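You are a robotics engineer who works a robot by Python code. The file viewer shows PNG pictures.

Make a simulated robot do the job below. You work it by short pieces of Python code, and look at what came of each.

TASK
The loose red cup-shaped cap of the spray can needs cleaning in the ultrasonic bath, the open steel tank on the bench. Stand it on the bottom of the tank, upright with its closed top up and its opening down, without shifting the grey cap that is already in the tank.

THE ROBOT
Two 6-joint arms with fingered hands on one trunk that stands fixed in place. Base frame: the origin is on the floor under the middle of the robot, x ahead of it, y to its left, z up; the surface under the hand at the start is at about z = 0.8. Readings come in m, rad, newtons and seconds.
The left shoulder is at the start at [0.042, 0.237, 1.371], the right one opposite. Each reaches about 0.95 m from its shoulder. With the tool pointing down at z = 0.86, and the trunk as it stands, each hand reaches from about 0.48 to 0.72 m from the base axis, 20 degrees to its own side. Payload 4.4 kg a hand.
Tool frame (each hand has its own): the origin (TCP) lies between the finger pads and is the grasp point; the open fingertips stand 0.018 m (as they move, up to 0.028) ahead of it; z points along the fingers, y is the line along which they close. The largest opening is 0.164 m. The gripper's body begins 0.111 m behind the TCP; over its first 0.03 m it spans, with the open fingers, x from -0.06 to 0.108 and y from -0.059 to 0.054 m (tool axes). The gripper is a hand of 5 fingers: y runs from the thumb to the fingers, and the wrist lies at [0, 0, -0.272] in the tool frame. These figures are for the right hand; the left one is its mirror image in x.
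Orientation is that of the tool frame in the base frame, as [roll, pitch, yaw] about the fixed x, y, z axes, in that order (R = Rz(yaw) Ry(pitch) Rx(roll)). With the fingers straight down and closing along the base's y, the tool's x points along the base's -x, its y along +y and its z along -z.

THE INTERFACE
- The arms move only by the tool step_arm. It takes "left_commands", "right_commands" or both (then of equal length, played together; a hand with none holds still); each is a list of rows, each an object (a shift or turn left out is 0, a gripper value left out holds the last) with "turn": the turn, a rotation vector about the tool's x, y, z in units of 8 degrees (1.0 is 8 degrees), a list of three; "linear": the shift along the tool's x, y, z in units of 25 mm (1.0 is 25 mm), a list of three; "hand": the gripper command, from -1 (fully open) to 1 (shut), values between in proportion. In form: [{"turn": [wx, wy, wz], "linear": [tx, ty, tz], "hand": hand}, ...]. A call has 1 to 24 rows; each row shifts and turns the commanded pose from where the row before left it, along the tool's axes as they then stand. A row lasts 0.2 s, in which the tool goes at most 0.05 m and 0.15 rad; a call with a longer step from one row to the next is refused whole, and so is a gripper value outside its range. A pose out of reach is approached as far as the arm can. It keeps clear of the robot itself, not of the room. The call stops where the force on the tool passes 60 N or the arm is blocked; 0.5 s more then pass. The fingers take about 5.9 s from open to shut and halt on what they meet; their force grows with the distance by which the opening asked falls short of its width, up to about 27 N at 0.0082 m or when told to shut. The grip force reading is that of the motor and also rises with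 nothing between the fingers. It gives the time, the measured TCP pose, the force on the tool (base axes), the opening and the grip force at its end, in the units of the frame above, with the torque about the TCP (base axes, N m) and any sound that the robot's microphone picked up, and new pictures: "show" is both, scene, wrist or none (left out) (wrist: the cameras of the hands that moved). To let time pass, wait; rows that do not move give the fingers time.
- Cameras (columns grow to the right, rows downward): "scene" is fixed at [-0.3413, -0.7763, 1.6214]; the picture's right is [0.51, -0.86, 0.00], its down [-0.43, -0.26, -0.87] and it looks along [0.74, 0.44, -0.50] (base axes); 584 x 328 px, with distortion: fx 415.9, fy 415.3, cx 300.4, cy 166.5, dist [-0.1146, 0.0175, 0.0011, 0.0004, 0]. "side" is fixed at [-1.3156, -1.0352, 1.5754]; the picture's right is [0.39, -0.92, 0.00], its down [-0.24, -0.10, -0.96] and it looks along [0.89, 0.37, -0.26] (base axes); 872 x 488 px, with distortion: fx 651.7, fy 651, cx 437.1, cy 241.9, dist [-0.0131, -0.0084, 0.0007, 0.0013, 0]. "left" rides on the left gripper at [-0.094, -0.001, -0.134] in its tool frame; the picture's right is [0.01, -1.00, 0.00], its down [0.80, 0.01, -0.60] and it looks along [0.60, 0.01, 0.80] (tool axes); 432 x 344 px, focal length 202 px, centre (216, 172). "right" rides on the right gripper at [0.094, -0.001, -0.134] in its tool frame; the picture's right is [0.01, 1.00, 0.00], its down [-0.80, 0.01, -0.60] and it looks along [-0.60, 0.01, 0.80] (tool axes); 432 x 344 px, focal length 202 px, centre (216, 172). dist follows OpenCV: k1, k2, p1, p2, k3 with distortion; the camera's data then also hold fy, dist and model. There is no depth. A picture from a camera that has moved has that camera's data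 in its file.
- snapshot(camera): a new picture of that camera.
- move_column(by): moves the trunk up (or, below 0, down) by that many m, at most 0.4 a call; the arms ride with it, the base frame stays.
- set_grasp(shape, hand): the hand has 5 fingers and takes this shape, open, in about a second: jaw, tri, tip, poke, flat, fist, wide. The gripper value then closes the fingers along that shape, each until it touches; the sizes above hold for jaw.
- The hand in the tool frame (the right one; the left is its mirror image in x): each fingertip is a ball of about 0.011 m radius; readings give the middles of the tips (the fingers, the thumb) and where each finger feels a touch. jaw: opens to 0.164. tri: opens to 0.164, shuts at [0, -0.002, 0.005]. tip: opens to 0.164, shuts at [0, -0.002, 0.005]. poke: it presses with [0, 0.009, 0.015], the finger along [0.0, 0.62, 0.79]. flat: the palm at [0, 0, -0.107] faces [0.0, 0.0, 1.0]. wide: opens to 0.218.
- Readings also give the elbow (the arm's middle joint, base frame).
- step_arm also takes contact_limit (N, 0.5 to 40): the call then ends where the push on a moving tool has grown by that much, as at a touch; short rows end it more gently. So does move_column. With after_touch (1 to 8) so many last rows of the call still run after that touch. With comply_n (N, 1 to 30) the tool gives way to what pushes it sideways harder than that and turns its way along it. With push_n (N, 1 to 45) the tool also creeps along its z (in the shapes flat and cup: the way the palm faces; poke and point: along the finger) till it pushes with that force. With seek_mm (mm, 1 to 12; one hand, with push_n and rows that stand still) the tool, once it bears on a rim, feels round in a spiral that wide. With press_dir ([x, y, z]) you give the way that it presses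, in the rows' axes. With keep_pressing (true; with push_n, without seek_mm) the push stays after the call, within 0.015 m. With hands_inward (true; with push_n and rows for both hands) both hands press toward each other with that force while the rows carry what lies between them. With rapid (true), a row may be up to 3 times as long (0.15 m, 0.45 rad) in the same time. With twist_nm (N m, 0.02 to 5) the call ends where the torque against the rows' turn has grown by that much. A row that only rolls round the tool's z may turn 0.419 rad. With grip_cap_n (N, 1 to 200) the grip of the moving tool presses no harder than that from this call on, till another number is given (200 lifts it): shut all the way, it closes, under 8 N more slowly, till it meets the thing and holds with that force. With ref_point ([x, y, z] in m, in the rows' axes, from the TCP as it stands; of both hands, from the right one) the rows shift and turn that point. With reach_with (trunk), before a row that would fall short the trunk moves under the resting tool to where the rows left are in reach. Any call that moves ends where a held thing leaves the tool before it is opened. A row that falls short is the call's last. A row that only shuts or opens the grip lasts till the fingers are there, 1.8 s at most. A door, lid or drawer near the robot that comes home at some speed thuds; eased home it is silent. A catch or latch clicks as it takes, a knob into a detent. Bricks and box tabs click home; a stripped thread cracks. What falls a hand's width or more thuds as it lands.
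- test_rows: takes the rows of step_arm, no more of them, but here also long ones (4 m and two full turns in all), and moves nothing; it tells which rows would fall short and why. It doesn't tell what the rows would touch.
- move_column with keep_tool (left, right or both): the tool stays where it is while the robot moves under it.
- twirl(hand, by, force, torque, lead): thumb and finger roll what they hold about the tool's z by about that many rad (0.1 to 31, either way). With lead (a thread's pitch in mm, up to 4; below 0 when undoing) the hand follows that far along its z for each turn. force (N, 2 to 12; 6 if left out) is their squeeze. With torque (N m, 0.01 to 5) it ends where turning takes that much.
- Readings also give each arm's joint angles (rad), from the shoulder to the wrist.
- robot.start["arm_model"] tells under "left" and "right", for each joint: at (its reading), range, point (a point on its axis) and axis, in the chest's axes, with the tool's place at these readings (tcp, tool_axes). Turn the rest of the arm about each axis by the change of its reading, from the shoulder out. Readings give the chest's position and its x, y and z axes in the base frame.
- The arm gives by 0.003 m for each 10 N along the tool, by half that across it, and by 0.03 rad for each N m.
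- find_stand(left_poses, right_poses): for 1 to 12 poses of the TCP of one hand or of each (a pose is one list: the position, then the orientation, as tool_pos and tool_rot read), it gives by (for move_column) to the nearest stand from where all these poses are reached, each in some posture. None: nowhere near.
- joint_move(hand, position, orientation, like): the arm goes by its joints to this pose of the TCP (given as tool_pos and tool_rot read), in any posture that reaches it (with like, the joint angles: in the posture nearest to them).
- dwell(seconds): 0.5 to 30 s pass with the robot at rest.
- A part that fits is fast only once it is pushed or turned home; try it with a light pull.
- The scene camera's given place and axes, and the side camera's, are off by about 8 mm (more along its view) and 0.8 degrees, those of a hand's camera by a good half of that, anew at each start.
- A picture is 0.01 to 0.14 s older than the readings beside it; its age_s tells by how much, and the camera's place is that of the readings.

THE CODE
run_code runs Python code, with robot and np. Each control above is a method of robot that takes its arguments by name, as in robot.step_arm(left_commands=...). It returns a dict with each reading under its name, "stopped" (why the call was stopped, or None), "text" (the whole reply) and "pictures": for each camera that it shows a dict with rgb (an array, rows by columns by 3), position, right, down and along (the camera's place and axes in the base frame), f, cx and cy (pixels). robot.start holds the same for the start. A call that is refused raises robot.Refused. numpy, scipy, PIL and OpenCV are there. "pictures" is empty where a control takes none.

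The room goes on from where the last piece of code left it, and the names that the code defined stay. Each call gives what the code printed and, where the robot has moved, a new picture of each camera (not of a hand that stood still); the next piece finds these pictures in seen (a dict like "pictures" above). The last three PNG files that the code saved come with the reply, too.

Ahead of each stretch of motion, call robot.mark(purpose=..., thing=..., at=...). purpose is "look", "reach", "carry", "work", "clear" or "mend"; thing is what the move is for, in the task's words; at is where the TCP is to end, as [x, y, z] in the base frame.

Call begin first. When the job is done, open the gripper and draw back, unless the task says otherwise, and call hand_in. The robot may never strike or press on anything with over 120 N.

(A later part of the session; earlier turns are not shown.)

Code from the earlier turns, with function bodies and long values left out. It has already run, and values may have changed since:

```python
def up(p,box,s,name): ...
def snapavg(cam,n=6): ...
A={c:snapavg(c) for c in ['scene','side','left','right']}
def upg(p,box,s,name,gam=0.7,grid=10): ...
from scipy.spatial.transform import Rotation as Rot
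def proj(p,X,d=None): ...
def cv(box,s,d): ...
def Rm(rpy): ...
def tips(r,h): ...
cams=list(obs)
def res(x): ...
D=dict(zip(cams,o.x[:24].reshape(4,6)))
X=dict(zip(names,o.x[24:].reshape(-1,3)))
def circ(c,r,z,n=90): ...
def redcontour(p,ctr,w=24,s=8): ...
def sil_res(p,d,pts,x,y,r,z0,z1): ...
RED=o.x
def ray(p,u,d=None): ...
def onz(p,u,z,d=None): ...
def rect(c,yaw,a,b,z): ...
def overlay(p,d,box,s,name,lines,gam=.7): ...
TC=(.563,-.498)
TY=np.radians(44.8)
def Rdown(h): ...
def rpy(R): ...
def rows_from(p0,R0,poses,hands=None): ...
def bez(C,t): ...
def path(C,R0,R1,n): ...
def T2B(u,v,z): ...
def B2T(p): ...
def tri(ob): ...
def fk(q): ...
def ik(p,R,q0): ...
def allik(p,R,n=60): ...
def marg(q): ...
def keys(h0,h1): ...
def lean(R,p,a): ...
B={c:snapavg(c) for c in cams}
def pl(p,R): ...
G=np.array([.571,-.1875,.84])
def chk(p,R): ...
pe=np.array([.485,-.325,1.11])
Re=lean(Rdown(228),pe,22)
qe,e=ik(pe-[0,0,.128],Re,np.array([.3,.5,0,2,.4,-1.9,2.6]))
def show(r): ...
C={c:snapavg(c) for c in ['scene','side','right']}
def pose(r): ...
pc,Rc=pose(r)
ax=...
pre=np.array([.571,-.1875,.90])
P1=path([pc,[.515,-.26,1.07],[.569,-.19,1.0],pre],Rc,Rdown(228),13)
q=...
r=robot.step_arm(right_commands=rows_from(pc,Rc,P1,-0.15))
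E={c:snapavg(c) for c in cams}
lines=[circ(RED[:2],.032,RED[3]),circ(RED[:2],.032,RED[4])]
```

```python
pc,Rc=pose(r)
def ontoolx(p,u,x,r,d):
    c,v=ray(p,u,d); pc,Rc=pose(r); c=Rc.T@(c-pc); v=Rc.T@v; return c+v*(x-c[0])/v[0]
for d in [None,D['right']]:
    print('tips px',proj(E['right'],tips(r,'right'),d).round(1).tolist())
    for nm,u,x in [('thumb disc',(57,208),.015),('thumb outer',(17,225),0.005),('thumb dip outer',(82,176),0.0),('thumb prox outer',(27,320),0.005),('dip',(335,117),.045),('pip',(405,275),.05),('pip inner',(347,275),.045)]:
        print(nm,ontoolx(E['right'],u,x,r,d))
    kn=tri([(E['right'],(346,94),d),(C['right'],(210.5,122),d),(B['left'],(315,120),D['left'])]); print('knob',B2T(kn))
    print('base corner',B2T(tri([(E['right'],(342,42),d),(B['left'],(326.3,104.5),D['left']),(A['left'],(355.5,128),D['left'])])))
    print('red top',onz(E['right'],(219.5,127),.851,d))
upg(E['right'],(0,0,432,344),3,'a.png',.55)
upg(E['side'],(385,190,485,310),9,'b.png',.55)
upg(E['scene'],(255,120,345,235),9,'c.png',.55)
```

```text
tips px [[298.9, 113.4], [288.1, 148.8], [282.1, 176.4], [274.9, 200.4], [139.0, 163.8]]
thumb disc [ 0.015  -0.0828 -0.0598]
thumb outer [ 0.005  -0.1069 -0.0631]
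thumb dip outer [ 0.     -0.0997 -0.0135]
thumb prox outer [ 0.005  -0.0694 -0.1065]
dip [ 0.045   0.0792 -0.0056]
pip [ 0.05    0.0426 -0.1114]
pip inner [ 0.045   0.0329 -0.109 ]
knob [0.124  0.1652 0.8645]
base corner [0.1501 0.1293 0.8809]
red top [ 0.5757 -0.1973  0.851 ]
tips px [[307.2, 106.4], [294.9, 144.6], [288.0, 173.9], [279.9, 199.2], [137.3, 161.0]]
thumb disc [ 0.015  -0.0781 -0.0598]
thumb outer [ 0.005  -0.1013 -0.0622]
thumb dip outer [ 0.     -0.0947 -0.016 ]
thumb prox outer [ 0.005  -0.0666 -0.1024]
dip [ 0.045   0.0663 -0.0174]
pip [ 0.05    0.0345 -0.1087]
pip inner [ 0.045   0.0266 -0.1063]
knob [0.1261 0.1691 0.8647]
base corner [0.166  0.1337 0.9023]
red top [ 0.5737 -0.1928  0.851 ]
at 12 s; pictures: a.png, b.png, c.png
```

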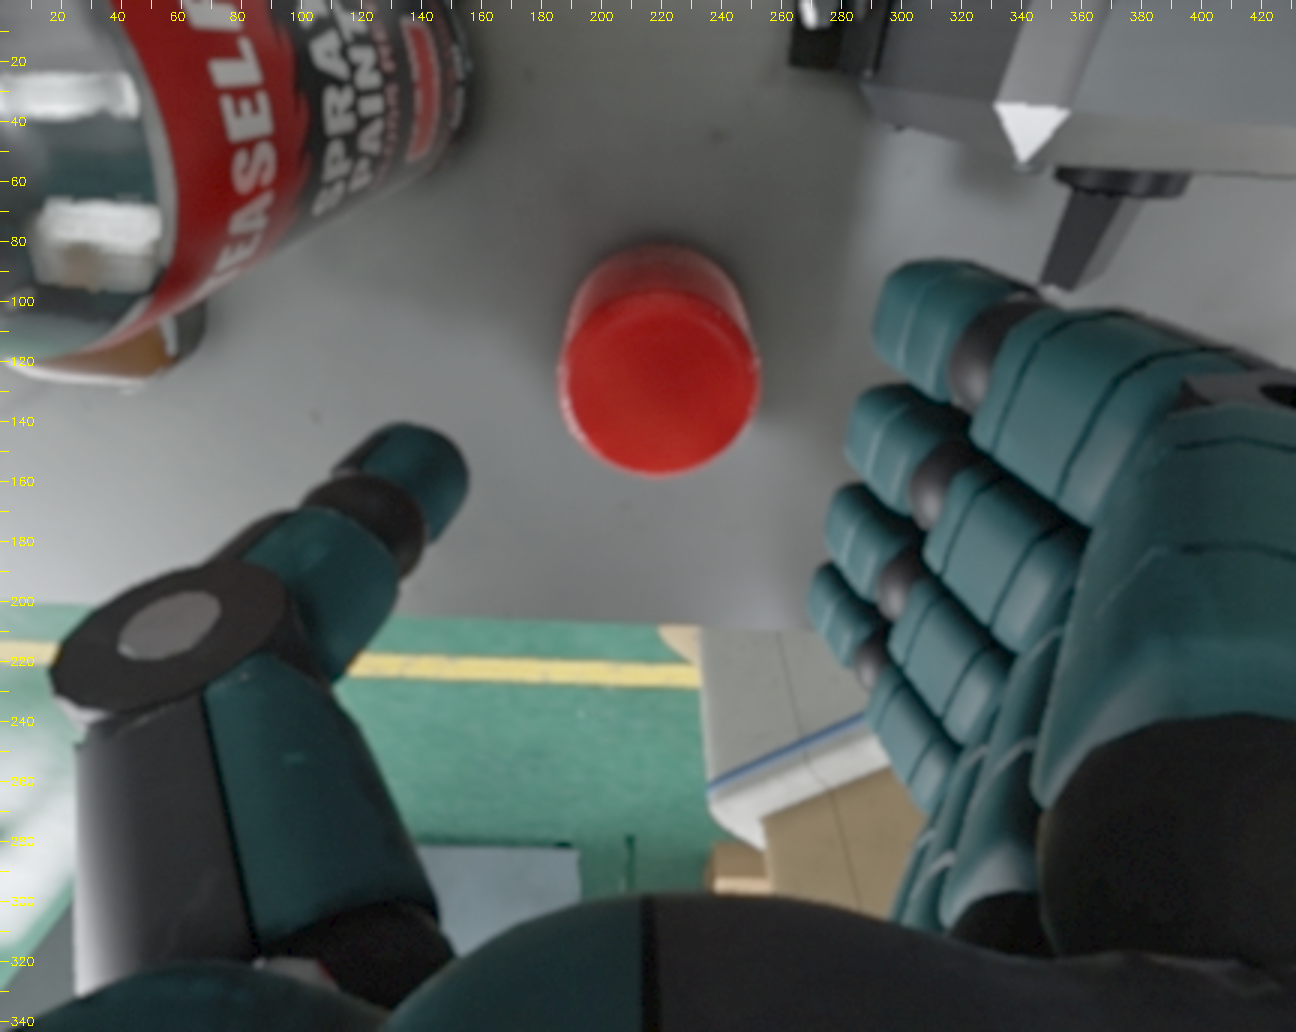

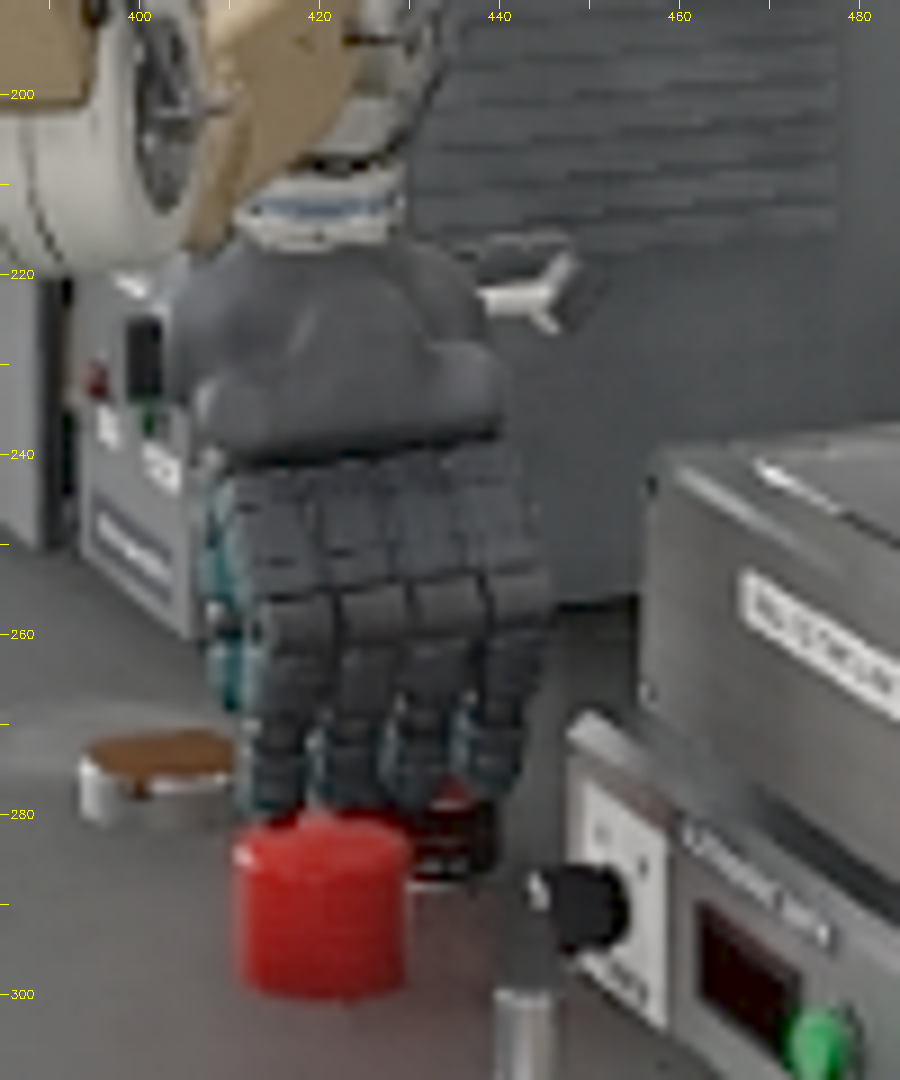

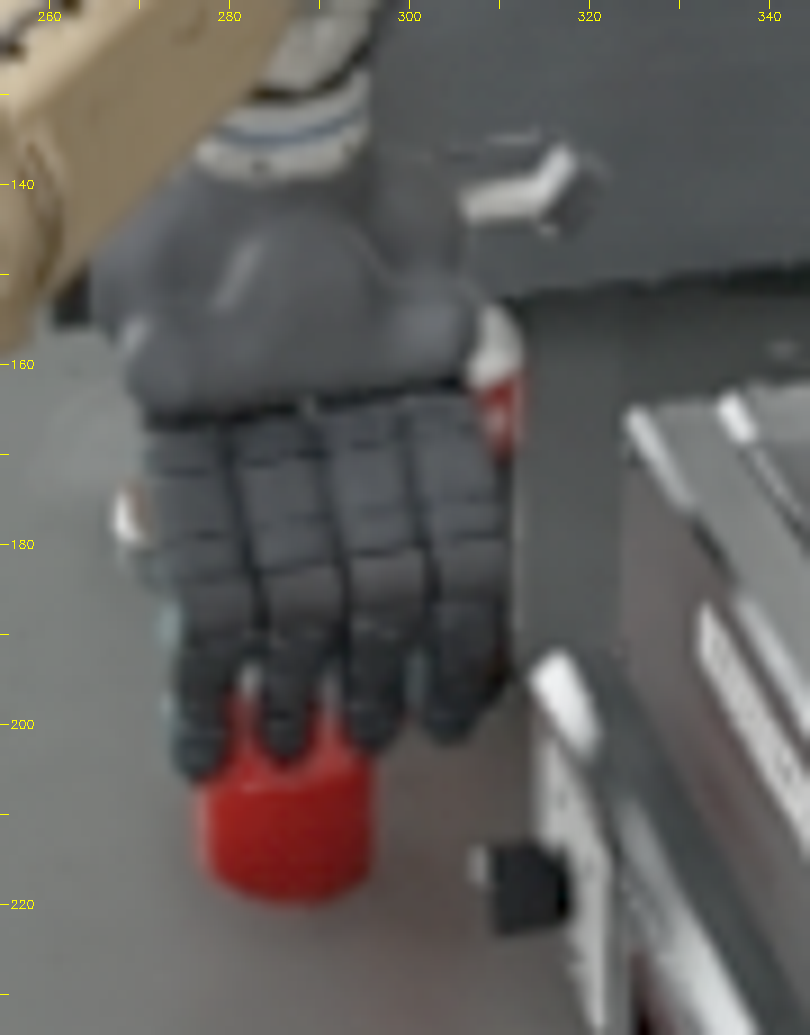

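```python
G=T2B(.2245,.2125,.837); print(G)
robot.mark(purpose='reach',thing='red cap of the spray can',at=[float(a) for a in G])
pc,Rc=pose(r)
P2=path([pc,[G[0],G[1],.875],G],Rc,Rdown(228),6)
def hc(w): return 1-2*w/.1645
rows=rows_from(pc,Rc,P2,[hc(.092),hc(.088),hc(.088),hc(.088),hc(.088),hc(.088)])+[{'hand':hc(.052)},{},{}]
r=robot.step_arm(right_commands=rows,grip_cap_n=12); show(r); print(B2T(pose(r)[0]))
F={c:snapavg(c) for c in ['scene','side','right']}; rF=r
upg(F['right'],(0,0,432,344),3,'a.png',.55)
upg(F['side'],(385,210,485,320),9,'b.png',.55)
```

```text
[ 0.5726 -0.189   0.837 ]
stopped: None
t: 14.5
left_wrist_force: [0.8, 1.2, 0.7]
right_tool_pos: [0.572, -0.1884, 0.8375]
right_tool_rot: [3.14, 0.005, -0.735]
right_wrist_force: [0.5, 0.8, 0.3]
right_mean force: [-0.26, -0.2, 0.44]
right_torque: [0.0, 0.01, 0.03]
right_finger_gap: 0.0597
right_grasp_force: 11.9
right_shape: jaw
right_fingertips: [[0.0431, 0.0398, 0.0052], [0.0135, 0.0407, 0.0051], [-0.0137, 0.0403, 0.0054], [-0.0425, 0.0412, 0.0064], [0.0, -0.0435, 0.0026]]
right_touch: [-, [0.0083, 0.0317, 0.0068], [-0.0122, 0.0323, 0.006], -, [-0.0007, -0.0315, 0.0029]]
right_joint angles: [0.613, 0.033, 0.0, 0.789, 0.08, -1.37, 2.445]
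right_elbow: [0.2526, -0.2289, 1.2129]
right joints allow a turn about the tool's z of: [0.524, -5.411]
trunk travel left (down, up): [-0.735, 0.007]
chest position: [0.0113, -0.0017, 1.4817]
chest axes: [[1.0, 0.0, -0.0073], [0.0, 1.0, 0.0013], [0.0073, -0.0013, 1.0]]
[0.2245 0.2133 0.8375]
at 15 s; pictures: scene, right, side, a.png, b.png
```

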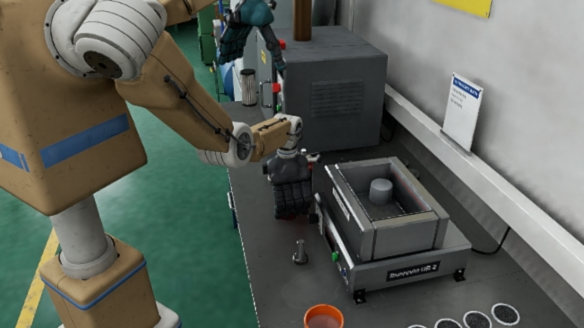

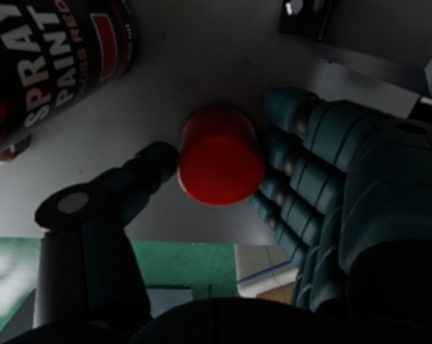

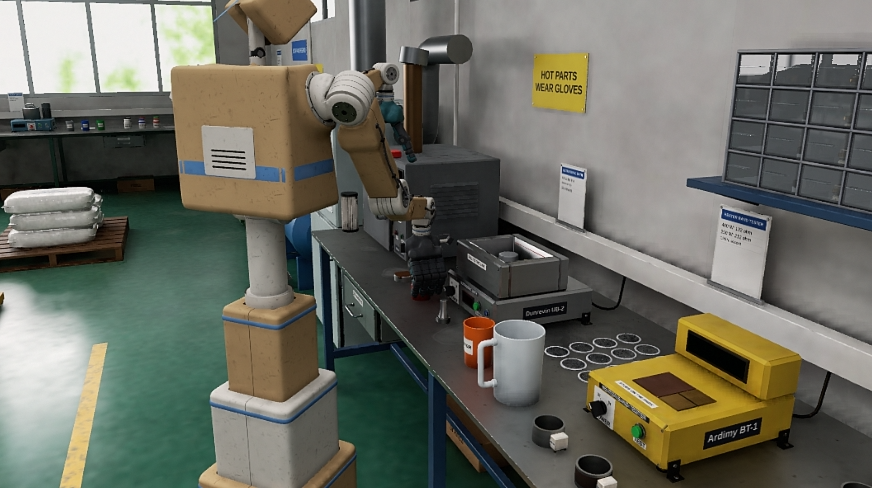

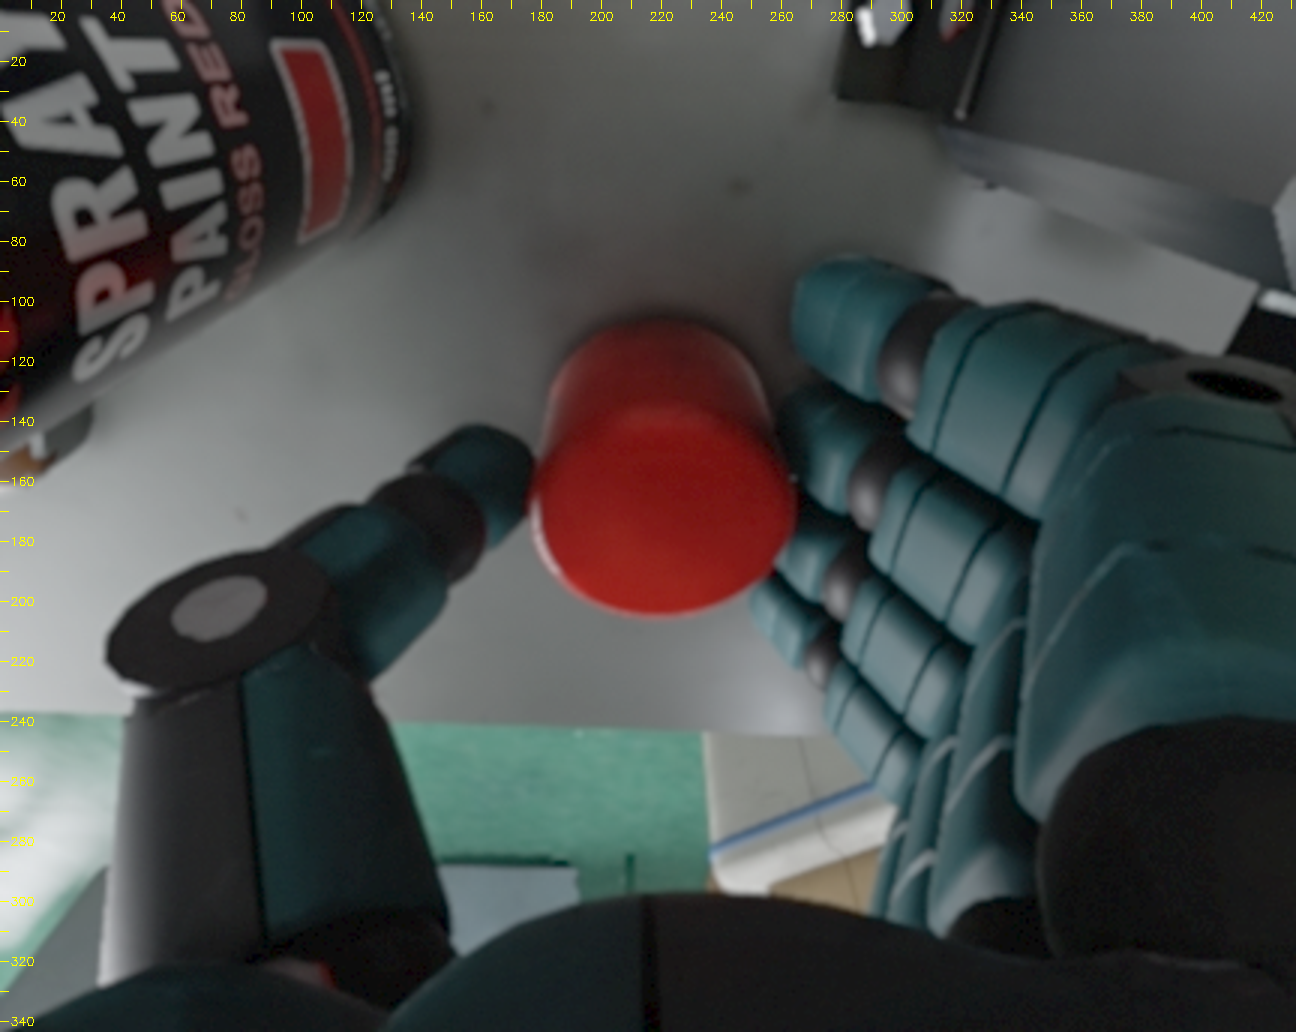

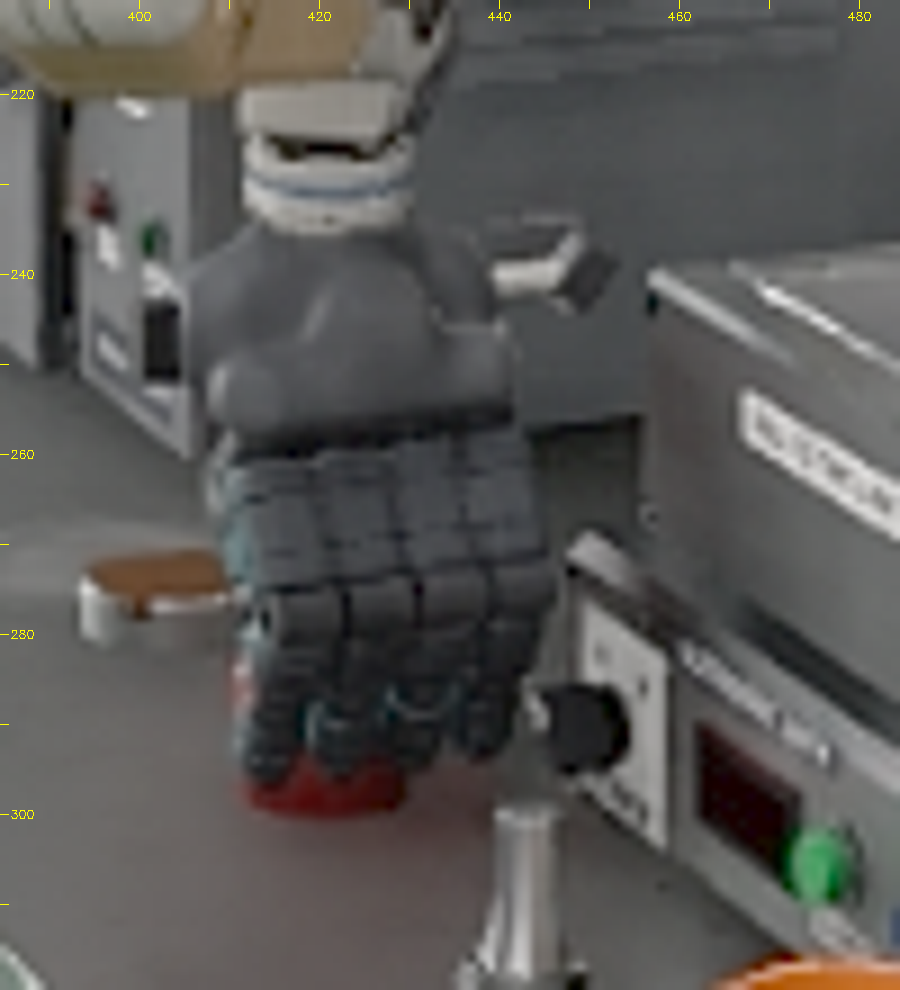

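```python
print('pip',ontoolx(F['right'],(411,128),.056,r,D['right']),ontoolx(F['right'],(373,127),.056,r,D['right']),'thumb',ontoolx(F['right'],(73,202),.015,r,D['right']))
pc,Rc=pose(r); Rg=Rc.copy()
over=T2B(-.002,.016,1.06)
P3=path([pc,T2B(.2245,.214,1.06),T2B(.22,.23,1.12),T2B(.01,.03,1.15),over],Rc,Rdown(238),22)
def sm(x): x=np.clip(x,0,1); return 3*x*x-2*x**3
P3=[(p,lean(R,p,10*sm((p[2]-.93)/.12)*sm((B2T(p)[1]-.02)/.13))) for p,R in P3]
def boxd(P,a,b,top):
    d=np.stack([np.abs(P[:,0])-a,np.abs(P[:,1])-b,P[:,2]-top],1); return np.linalg.norm(np.maximum(d,0),axis=1)
def walld(P):
    out=np.linalg.norm(np.maximum(np.abs(P[:,:2])-[.155,.115],0),axis=1); inn=np.maximum(np.min([.12,.08]-np.abs(P[:,:2]),1),0)
    return np.hypot(out+inn,np.maximum(P[:,2]-1.013,0))
def handpts(w=0):
    L=[]
    for x in(.043,.014,-.014,-.043):
        K=np.array([[x,.041+w,.005,.011],[x,.056+.55*w,-.017,.012],[x,.068+.2*w,-.056,.015],[x,.035,-.11,.016]])
        for a,b in zip(K,K[1:]): L+=list(np.linspace(a,b,5))
    K=np.array([[0,-.0435-w,.003,.014],[0,-.06-.6*w,-.02,.014],[0,-.072-.4*w,-.058,.018],[0,-.04,-.11,.017]])
    for a,b in zip(K,K[1:]): L+=list(np.linspace(a,b,5))
    L+=[[.1,0,-.145,.022]]
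    return np.array(L)
CAPP=np.c_[circ((0,0),.033,.0375,24),np.zeros(24)]
def clear(p,R,w=0,cap=True):
    H=np.r_[handpts(w),CAPP] if cap else handpts(w); Q=B2T(p+H[:,:3]@R.T)
    cyl=lambda c,rr,top:np.hypot(np.maximum(np.linalg.norm(Q[:,:2]-c,axis=1)-rr,0),np.maximum(Q[:,2]-top,0))
    return np.array([(d-H[:,3]).min() for d in(walld(Q),boxd(Q,.17,.137,.91),cyl((.32,.1365),.032,.98),cyl((.0827,-.039),.033,.969))])
q=np.array(r['right_joint angles'])
for p,R in P3+[(T2B(-.002,.016,z),Rdown(238)) for z in(1.02,.99,.957)]:
    q,e=ik(p-[0,0,.128],R,q); print(B2T(p),round(marg(q),3),clear(p,R))
print(clear(T2B(-.002,.016,.957),Rdown(238),.012))
print(robot.test_rows(right_commands=rows_from(pc,Rc,P3+[(T2B(-.002,.016,.945),Rdown(238))]))['text'])
print(max(np.linalg.norm(a['linear']) for a in rows_from(pc,Rc,P3))*.025)
```

```text
pip [ 0.056   0.072  -0.0565] [ 0.056   0.0578 -0.0559] thumb [ 0.015  -0.0738 -0.0565]
[0.2245 0.2134 0.8458] 0.442 [0.0365 0.0143 0.034  0.1581]
[0.2245 0.2134 0.8585] 0.442 [0.0363 0.0144 0.0344 0.1604]
[0.2244 0.2136 0.8752] 0.442 [0.0361 0.0159 0.0349 0.1647]
[0.2241 0.2137 0.8954] 0.443 [0.0358 0.0177 0.0356 0.1705]
[0.2235 0.2137 0.9187] 0.376 [0.0352 0.0226 0.0364 0.17  ]
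[0.222  0.2132 0.9446] 0.299 [0.0344 0.0335 0.0406 0.1714]
[0.2191 0.2118 0.9726] 0.236 [0.0349 0.0542 0.0478 0.1749]
[0.2138 0.2085 1.0018] 0.189 [0.0345 0.0745 0.0567 0.1762]
[0.2046 0.2021 1.031 ] 0.141 [0.0328 0.0931 0.0655 0.1765]
[0.1904 0.1911 1.0575] 0.08 [0.0383 0.1137 0.0837 0.1726]
[0.1715 0.1756 1.0789] 0.031 [0.0412 0.1316 0.107  0.1664]
[0.1497 0.1569 1.0942] 0.007 [0.0467 0.1444 0.1305 0.159 ]
[0.1267 0.1367 1.104 ] 0.002 [0.0527 0.1524 0.1541 0.1505]
[0.1038 0.1162 1.1094] 0.004 [0.0561 0.1576 0.177  0.1376]
[0.0818 0.096  1.1111] 0.01 [0.0575 0.1603 0.1967 0.1262]
[0.0612 0.0769 1.1097] 0.023 [0.057  0.16   0.215  0.1165]
[0.0425 0.0593 1.1055] 0.044 [0.0538 0.1568 0.2306 0.1076]
[0.0264 0.044  1.0987] 0.071 [0.0478 0.1507 0.2429 0.0987]
[0.0135 0.0315 1.0894] 0.104 [0.0419 0.1418 0.2521 0.0893]
[0.0045 0.0227 1.0786] 0.139 [0.0372 0.1311 0.2572 0.0797]
[-0.0003  0.0179  1.0679] 0.168 [0.0341 0.1204 0.2584 0.0705]
[-0.002  0.016  1.06 ] 0.187 [0.0326 0.1125 0.2574 0.064 ]
[-0.002  0.016  1.02 ] 0.272 [0.0206 0.0725 0.2417 0.0376]
[-0.002  0.016  0.99 ] 0.34 [0.0205 0.0425 0.232  0.034 ]
[-0.002  0.016  0.957] 0.423 [0.0205 0.0095 0.2251 0.0273]
[0.0231 0.0095 0.2204 0.0262]
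every row is in reach
right fingertips at the last pose, as now bent (base frame): [[0.565, -0.546, 0.941], [0.541, -0.53, 0.941], [0.517, -0.515, 0.941], [0.492, -0.5, 0.94], [0.573, -0.452, 0.944]]
0.032527630186628013
at 15 s; pictures: scene, side
```

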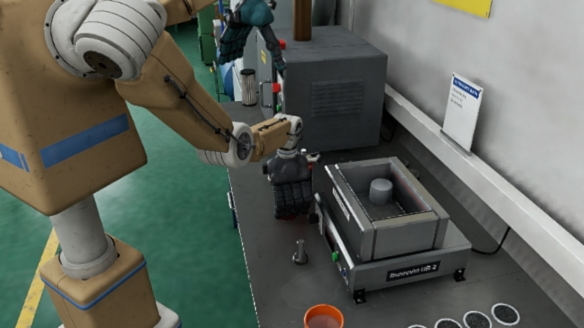

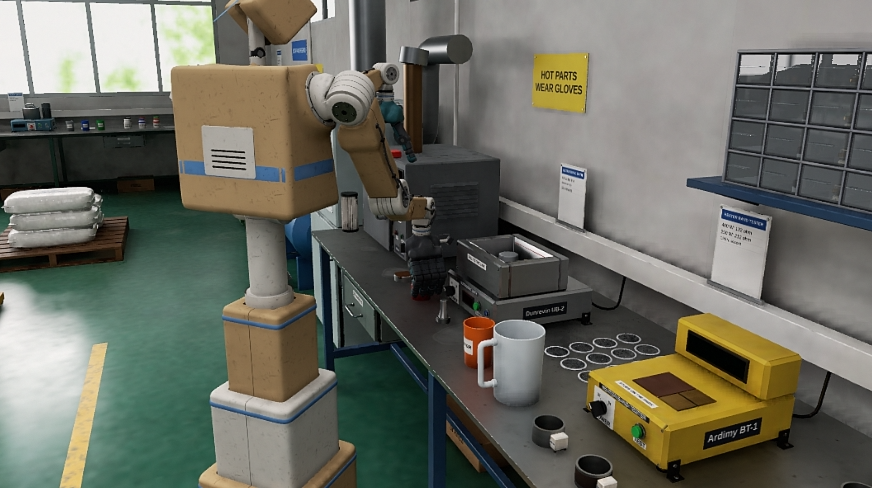

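```python
over=T2B(0,.016,1.05); PL=T2B(0,.016,.957)
P3=path([pc,T2B(.2245,.214,1.06),T2B(.22,.23,1.105),T2B(.008,.026,1.135),over],Rc,Rdown(238),20)
P3=[(p,lean(R,p,12*sm((p[2]-.93)/.13)*sm((B2T(p)[1]-.02)/.13))) for p,R in P3]
q=np.array(r['right_joint angles']); mm=[]
for p,R in P3:
    q,e=ik(p-[0,0,.128],R,q); mm.append([marg(q),*clear(p,R)])
mm=np.min(mm,0); print(mm)
rows=rows_from(pc,Rc,P3); t=robot.test_rows(right_commands=rows)['text']; print(t)
if t.startswith('every') and mm[1]>.025:
    robot.mark(purpose='carry',thing='red cap of the spray can',at=[float(a) for a in PL])
    r=robot.step_arm(right_commands=rows); show(r); print(B2T(pose(r)[0]))
    H={c:snapavg(c) for c in cams}; rH=r; pc,Rc=pose(r)
    lines=[rect(TC,TY,.24,.16,1.011),rect(TC,TY,.24,.16,.92),circ(X['grey'],.033,.9665),circ(X['grey'],.033,.92),circ(PL,.032,.92)]
    overlay(H['right'],D['right'],(0,0,432,344),3,'a.png',lines,.55)
    overlay(H['scene'],D['scene'],(300,90,480,270),6,'b.png',lines)
    upg(H['side'],(440,170,590,300),7,'c.png',.6)
```

```text
[0.0471 0.0304 0.0143 0.034  0.0549]
every row is in reach
right fingertips at the last pose, as now bent (base frame): [[0.566, -0.544, 1.046], [0.541, -0.529, 1.046], [0.517, -0.514, 1.046], [0.493, -0.499, 1.045], [0.574, -0.45, 1.049]]
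stopped: None
t: 18.9
left_wrist_force: [0.2, -0.7, 0.1]
right_tool_pos: [0.5501, -0.4878, 1.0501]
right_tool_rot: [-3.139, -0.005, -0.562]
right_wrist_force: [0.6, -0.2, -0.1]
right_torque: [0.0, 0.01, 0.01]
right_finger_gap: 0.0595
right_grasp_force: 12.1
right_shape: jaw
right_fingertips: [[0.0431, 0.0398, 0.0052], [0.0135, 0.0407, 0.0051], [-0.0137, 0.0403, 0.0054], [-0.0425, 0.0412, 0.0064], [0.0001, -0.0435, 0.0037]]
right_touch: [-, [0.0087, 0.032, 0.0058], [-0.0116, 0.0316, 0.0065], -, [-0.0011, -0.0321, 0.0035]]
right_joint angles: [0.517, 0.695, 0.0, 1.272, 0.654, -1.82, 2.091]
right_elbow: [0.2187, -0.4524, 1.2697]
right joints allow a turn about the tool's z of: [0.873, -5.061]
trunk travel left (down, up): [-0.735, 0.007]
chest position: [0.01, -0.0054, 1.4812]
chest axes: [[1.0, 0.0, -0.0071], [0.0, 1.0, 0.0034], [0.0071, -0.0034, 1.0]]
[-0.002   0.0163  1.0501]
at 19 s; pictures: scene, right, side, a.png, b.png, c.png
```

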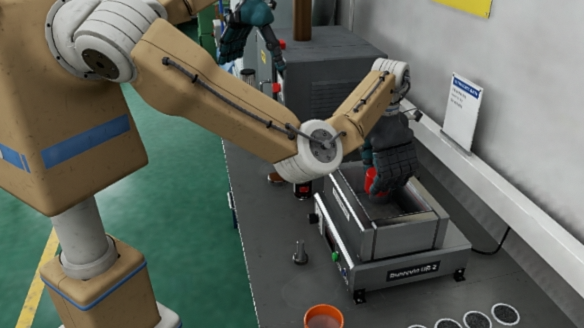

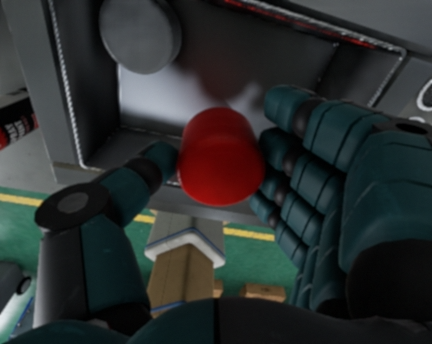

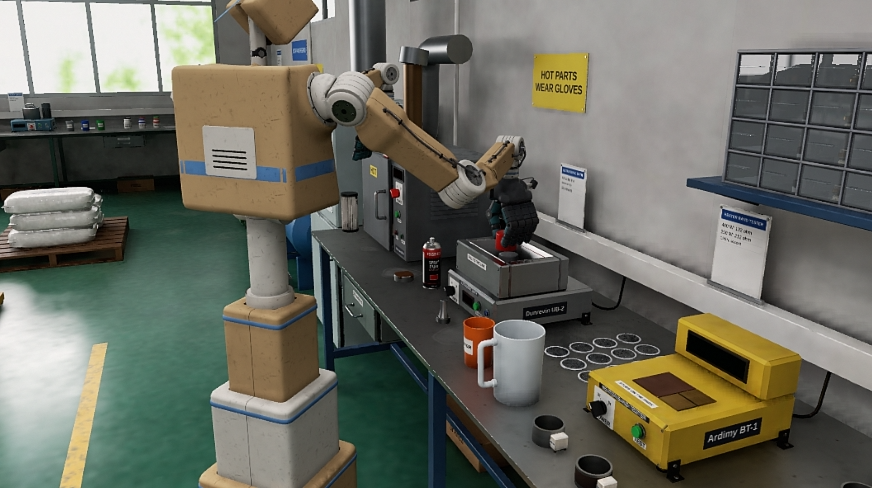

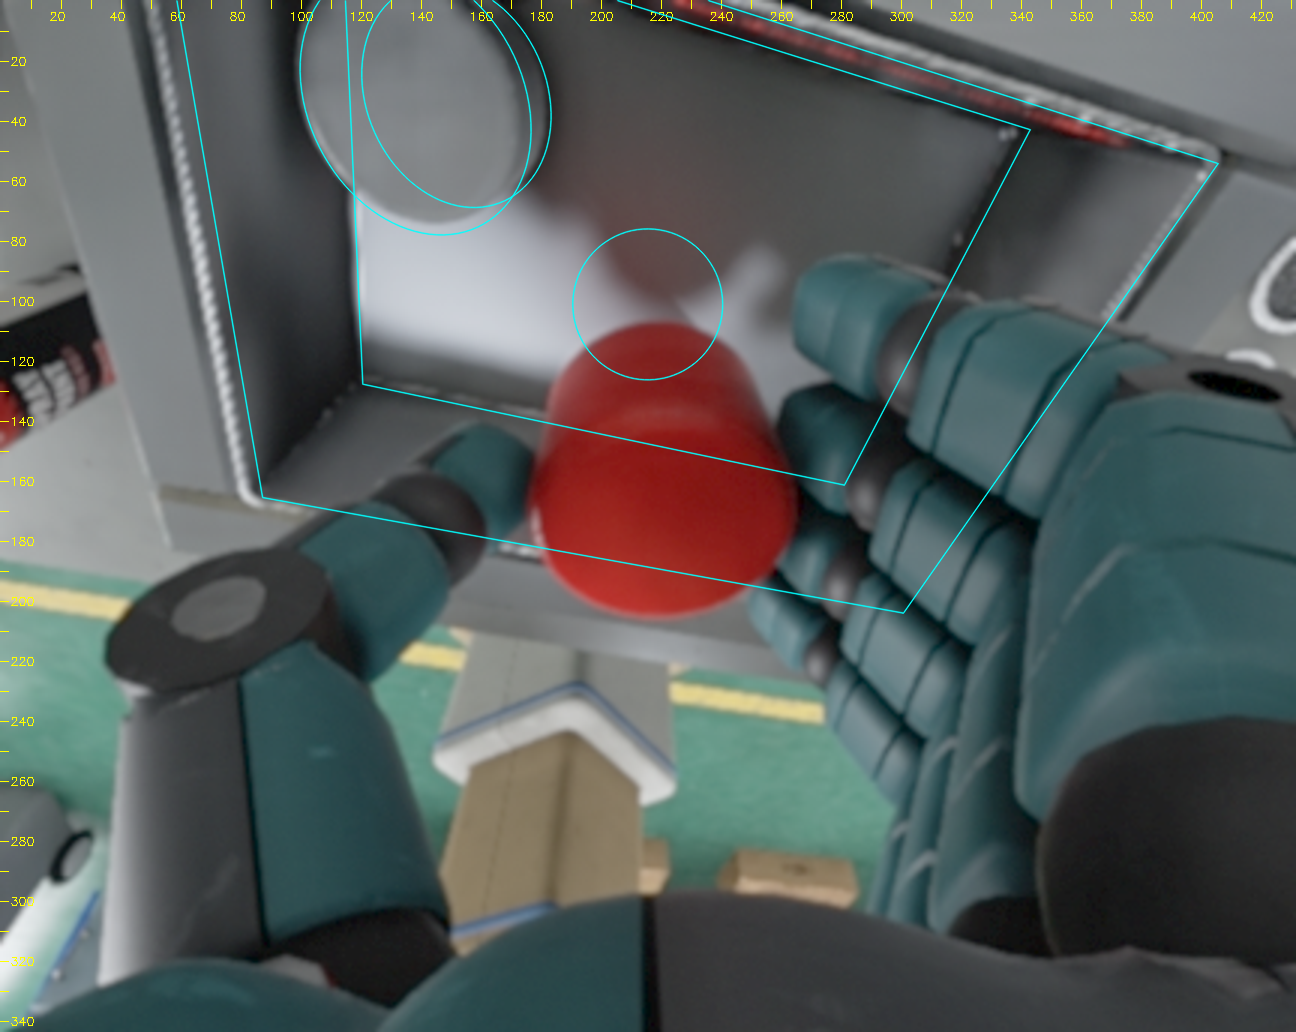

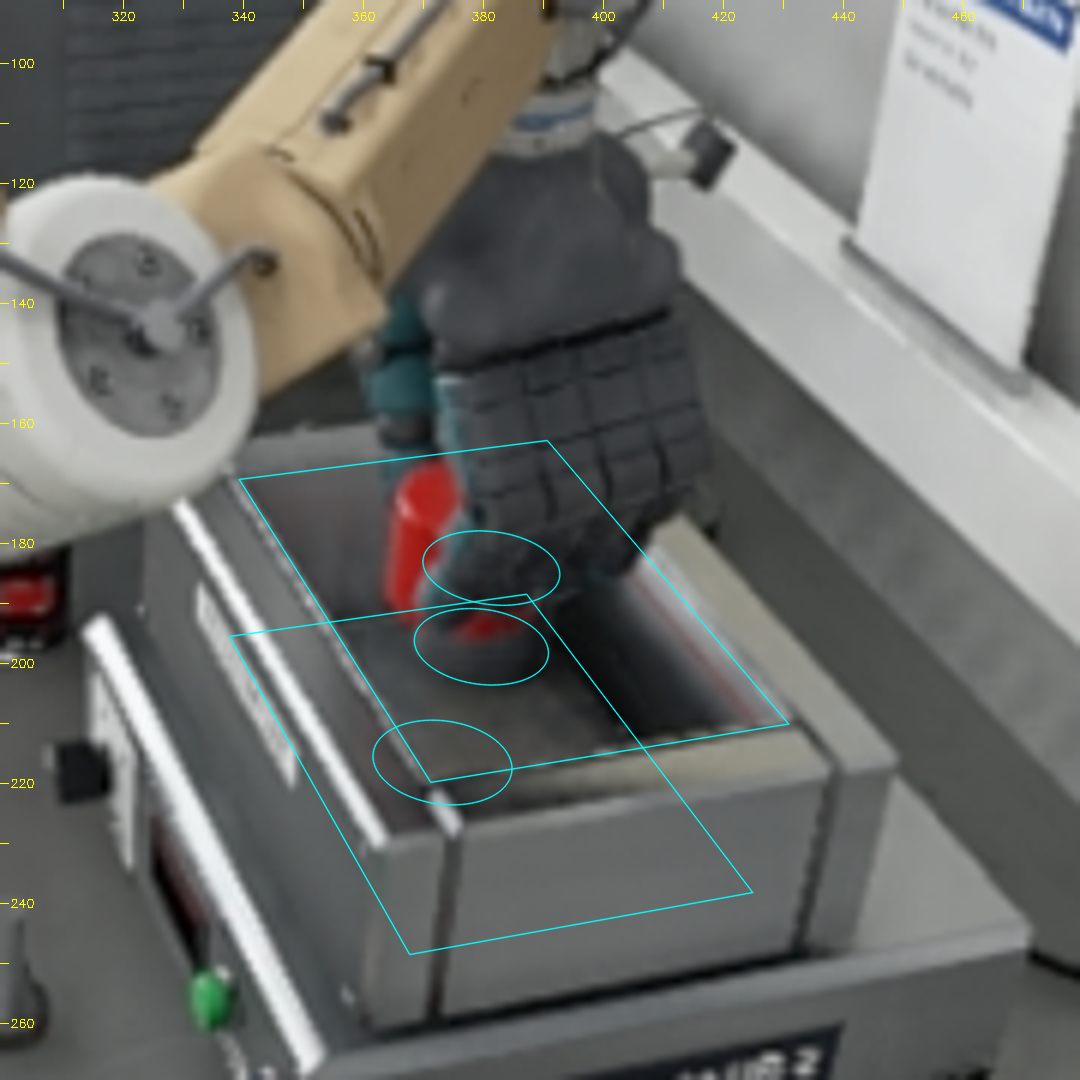

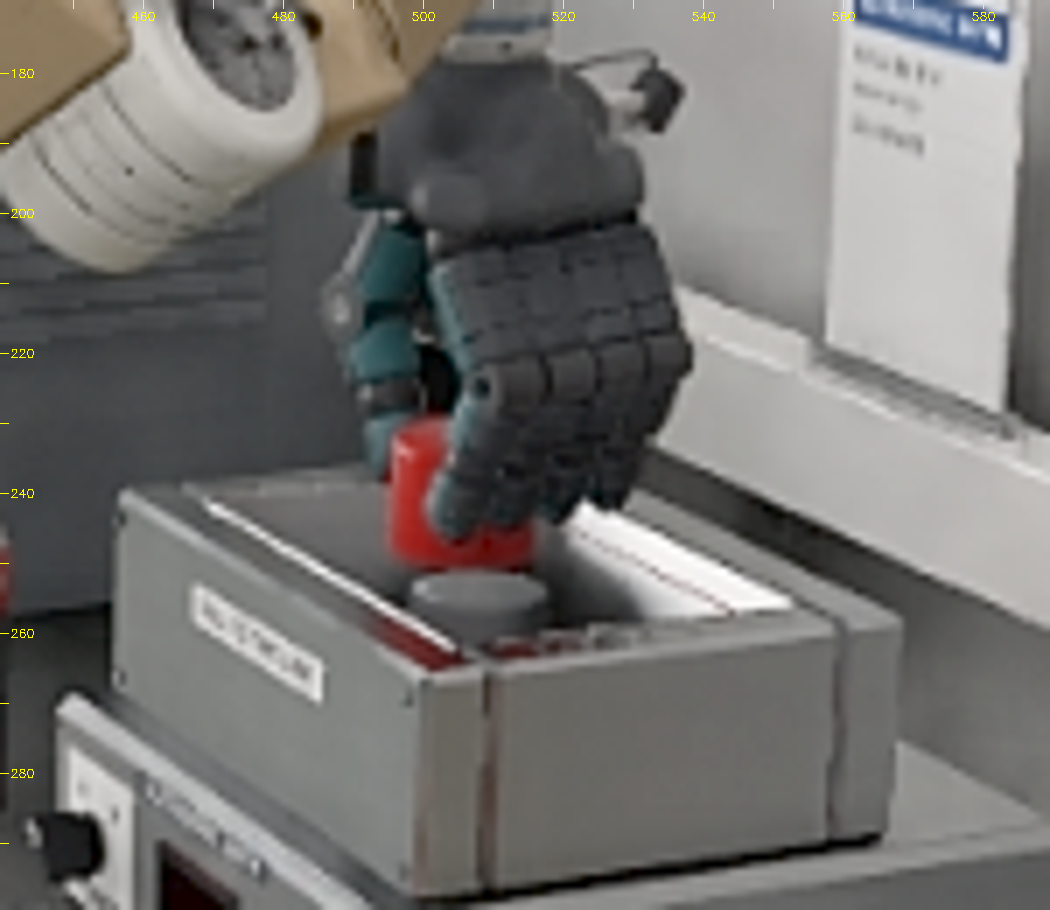

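```python
pc,Rc=pose(r); PL=T2B(.002,.014,.957)
Rp=Rot.from_euler('z',10,degrees=True).as_matrix()@Rg
robot.mark(purpose='carry',thing='red cap of the spray can',at=[float(a) for a in PL])
low=T2B(.002,.014,.970)
r=robot.step_arm(right_commands=rows_from(pc,Rc,path([pc,T2B(.002,.014,1.02),low],Rc,Rp,8))); print(r['stopped'],B2T(pose(r)[0]),r['right_wrist_force'])
if r['stopped'] is None and np.linalg.norm(r['right_wrist_force'])<3:
    r=robot.step_arm(right_commands=[{'linear':[0,0,a/25]} for a in [2.5,2.5,2]+[1.3]*13],contact_limit=2.5)
show(r); print(B2T(pose(r)[0]))
I={c:snapavg(c) for c in ['scene','right']}; rI=r
lines=[rect(TC,TY,.24,.16,.92),circ(X['grey'],.033,.9665)]
overlay(I['right'],D['right'],(0,0,432,344),3,'a.png',[],.5)
overlay(I['scene'],D['scene'],(300,110,480,270),6,'b.png',[])
```

```text
None [0.0013 0.0139 0.9702] [-0.2, -0.6, -0.1]
stopped: stopped in row 15 (right hand): the force on the tool changed by as much as was asked; the commanded pose now lies on the row's line, as far along as the tool got
t: 24.6
left_wrist_force: [0.5, -0.1, 0.5]
right_tool_pos: [0.5549, -0.487, 0.9505]
right_tool_rot: [3.135, 0.008, -0.561]
right_wrist_force: [-0.3, -1.0, 0.4]
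right_torque: [0.0, -0.02, -0.03]
right_finger_gap: 0.0598
right_grasp_force: 11.1
right_shape: jaw
right_fingertips: [[0.0431, 0.0398, 0.0052], [0.0135, 0.0407, 0.0051], [-0.0137, 0.0403, 0.0054], [-0.0425, 0.0412, 0.0064], [-0.0002, -0.0446, 0.0027]]
right_touch: [-, [0.009, 0.0308, 0.0062], [-0.0118, 0.0326, 0.0057], -, [-0.0017, -0.0321, 0.0032]]
right_joint angles: [0.525, 0.583, 0.0, 1.005, 0.534, -1.595, 1.983]
right_elbow: [0.2275, -0.4194, 1.2511]
right joints allow a turn about the tool's z of: [1.047, -4.887]
trunk travel left (down, up): [-0.735, 0.007]
chest position: [0.0102, -0.0053, 1.4812]
chest axes: [[1.0, 0.0, -0.0072], [0.0, 1.0, 0.0034], [0.0072, -0.0034, 1.0]]
stopped in row 15 (right hand): the force on the tool changed by as much as was asked; the commanded pose now lies on the row's line, as far along as the tool got
[0.002  0.0135 0.9505]
at 25 s; pictures: scene, right, side, a.png, b.png
```

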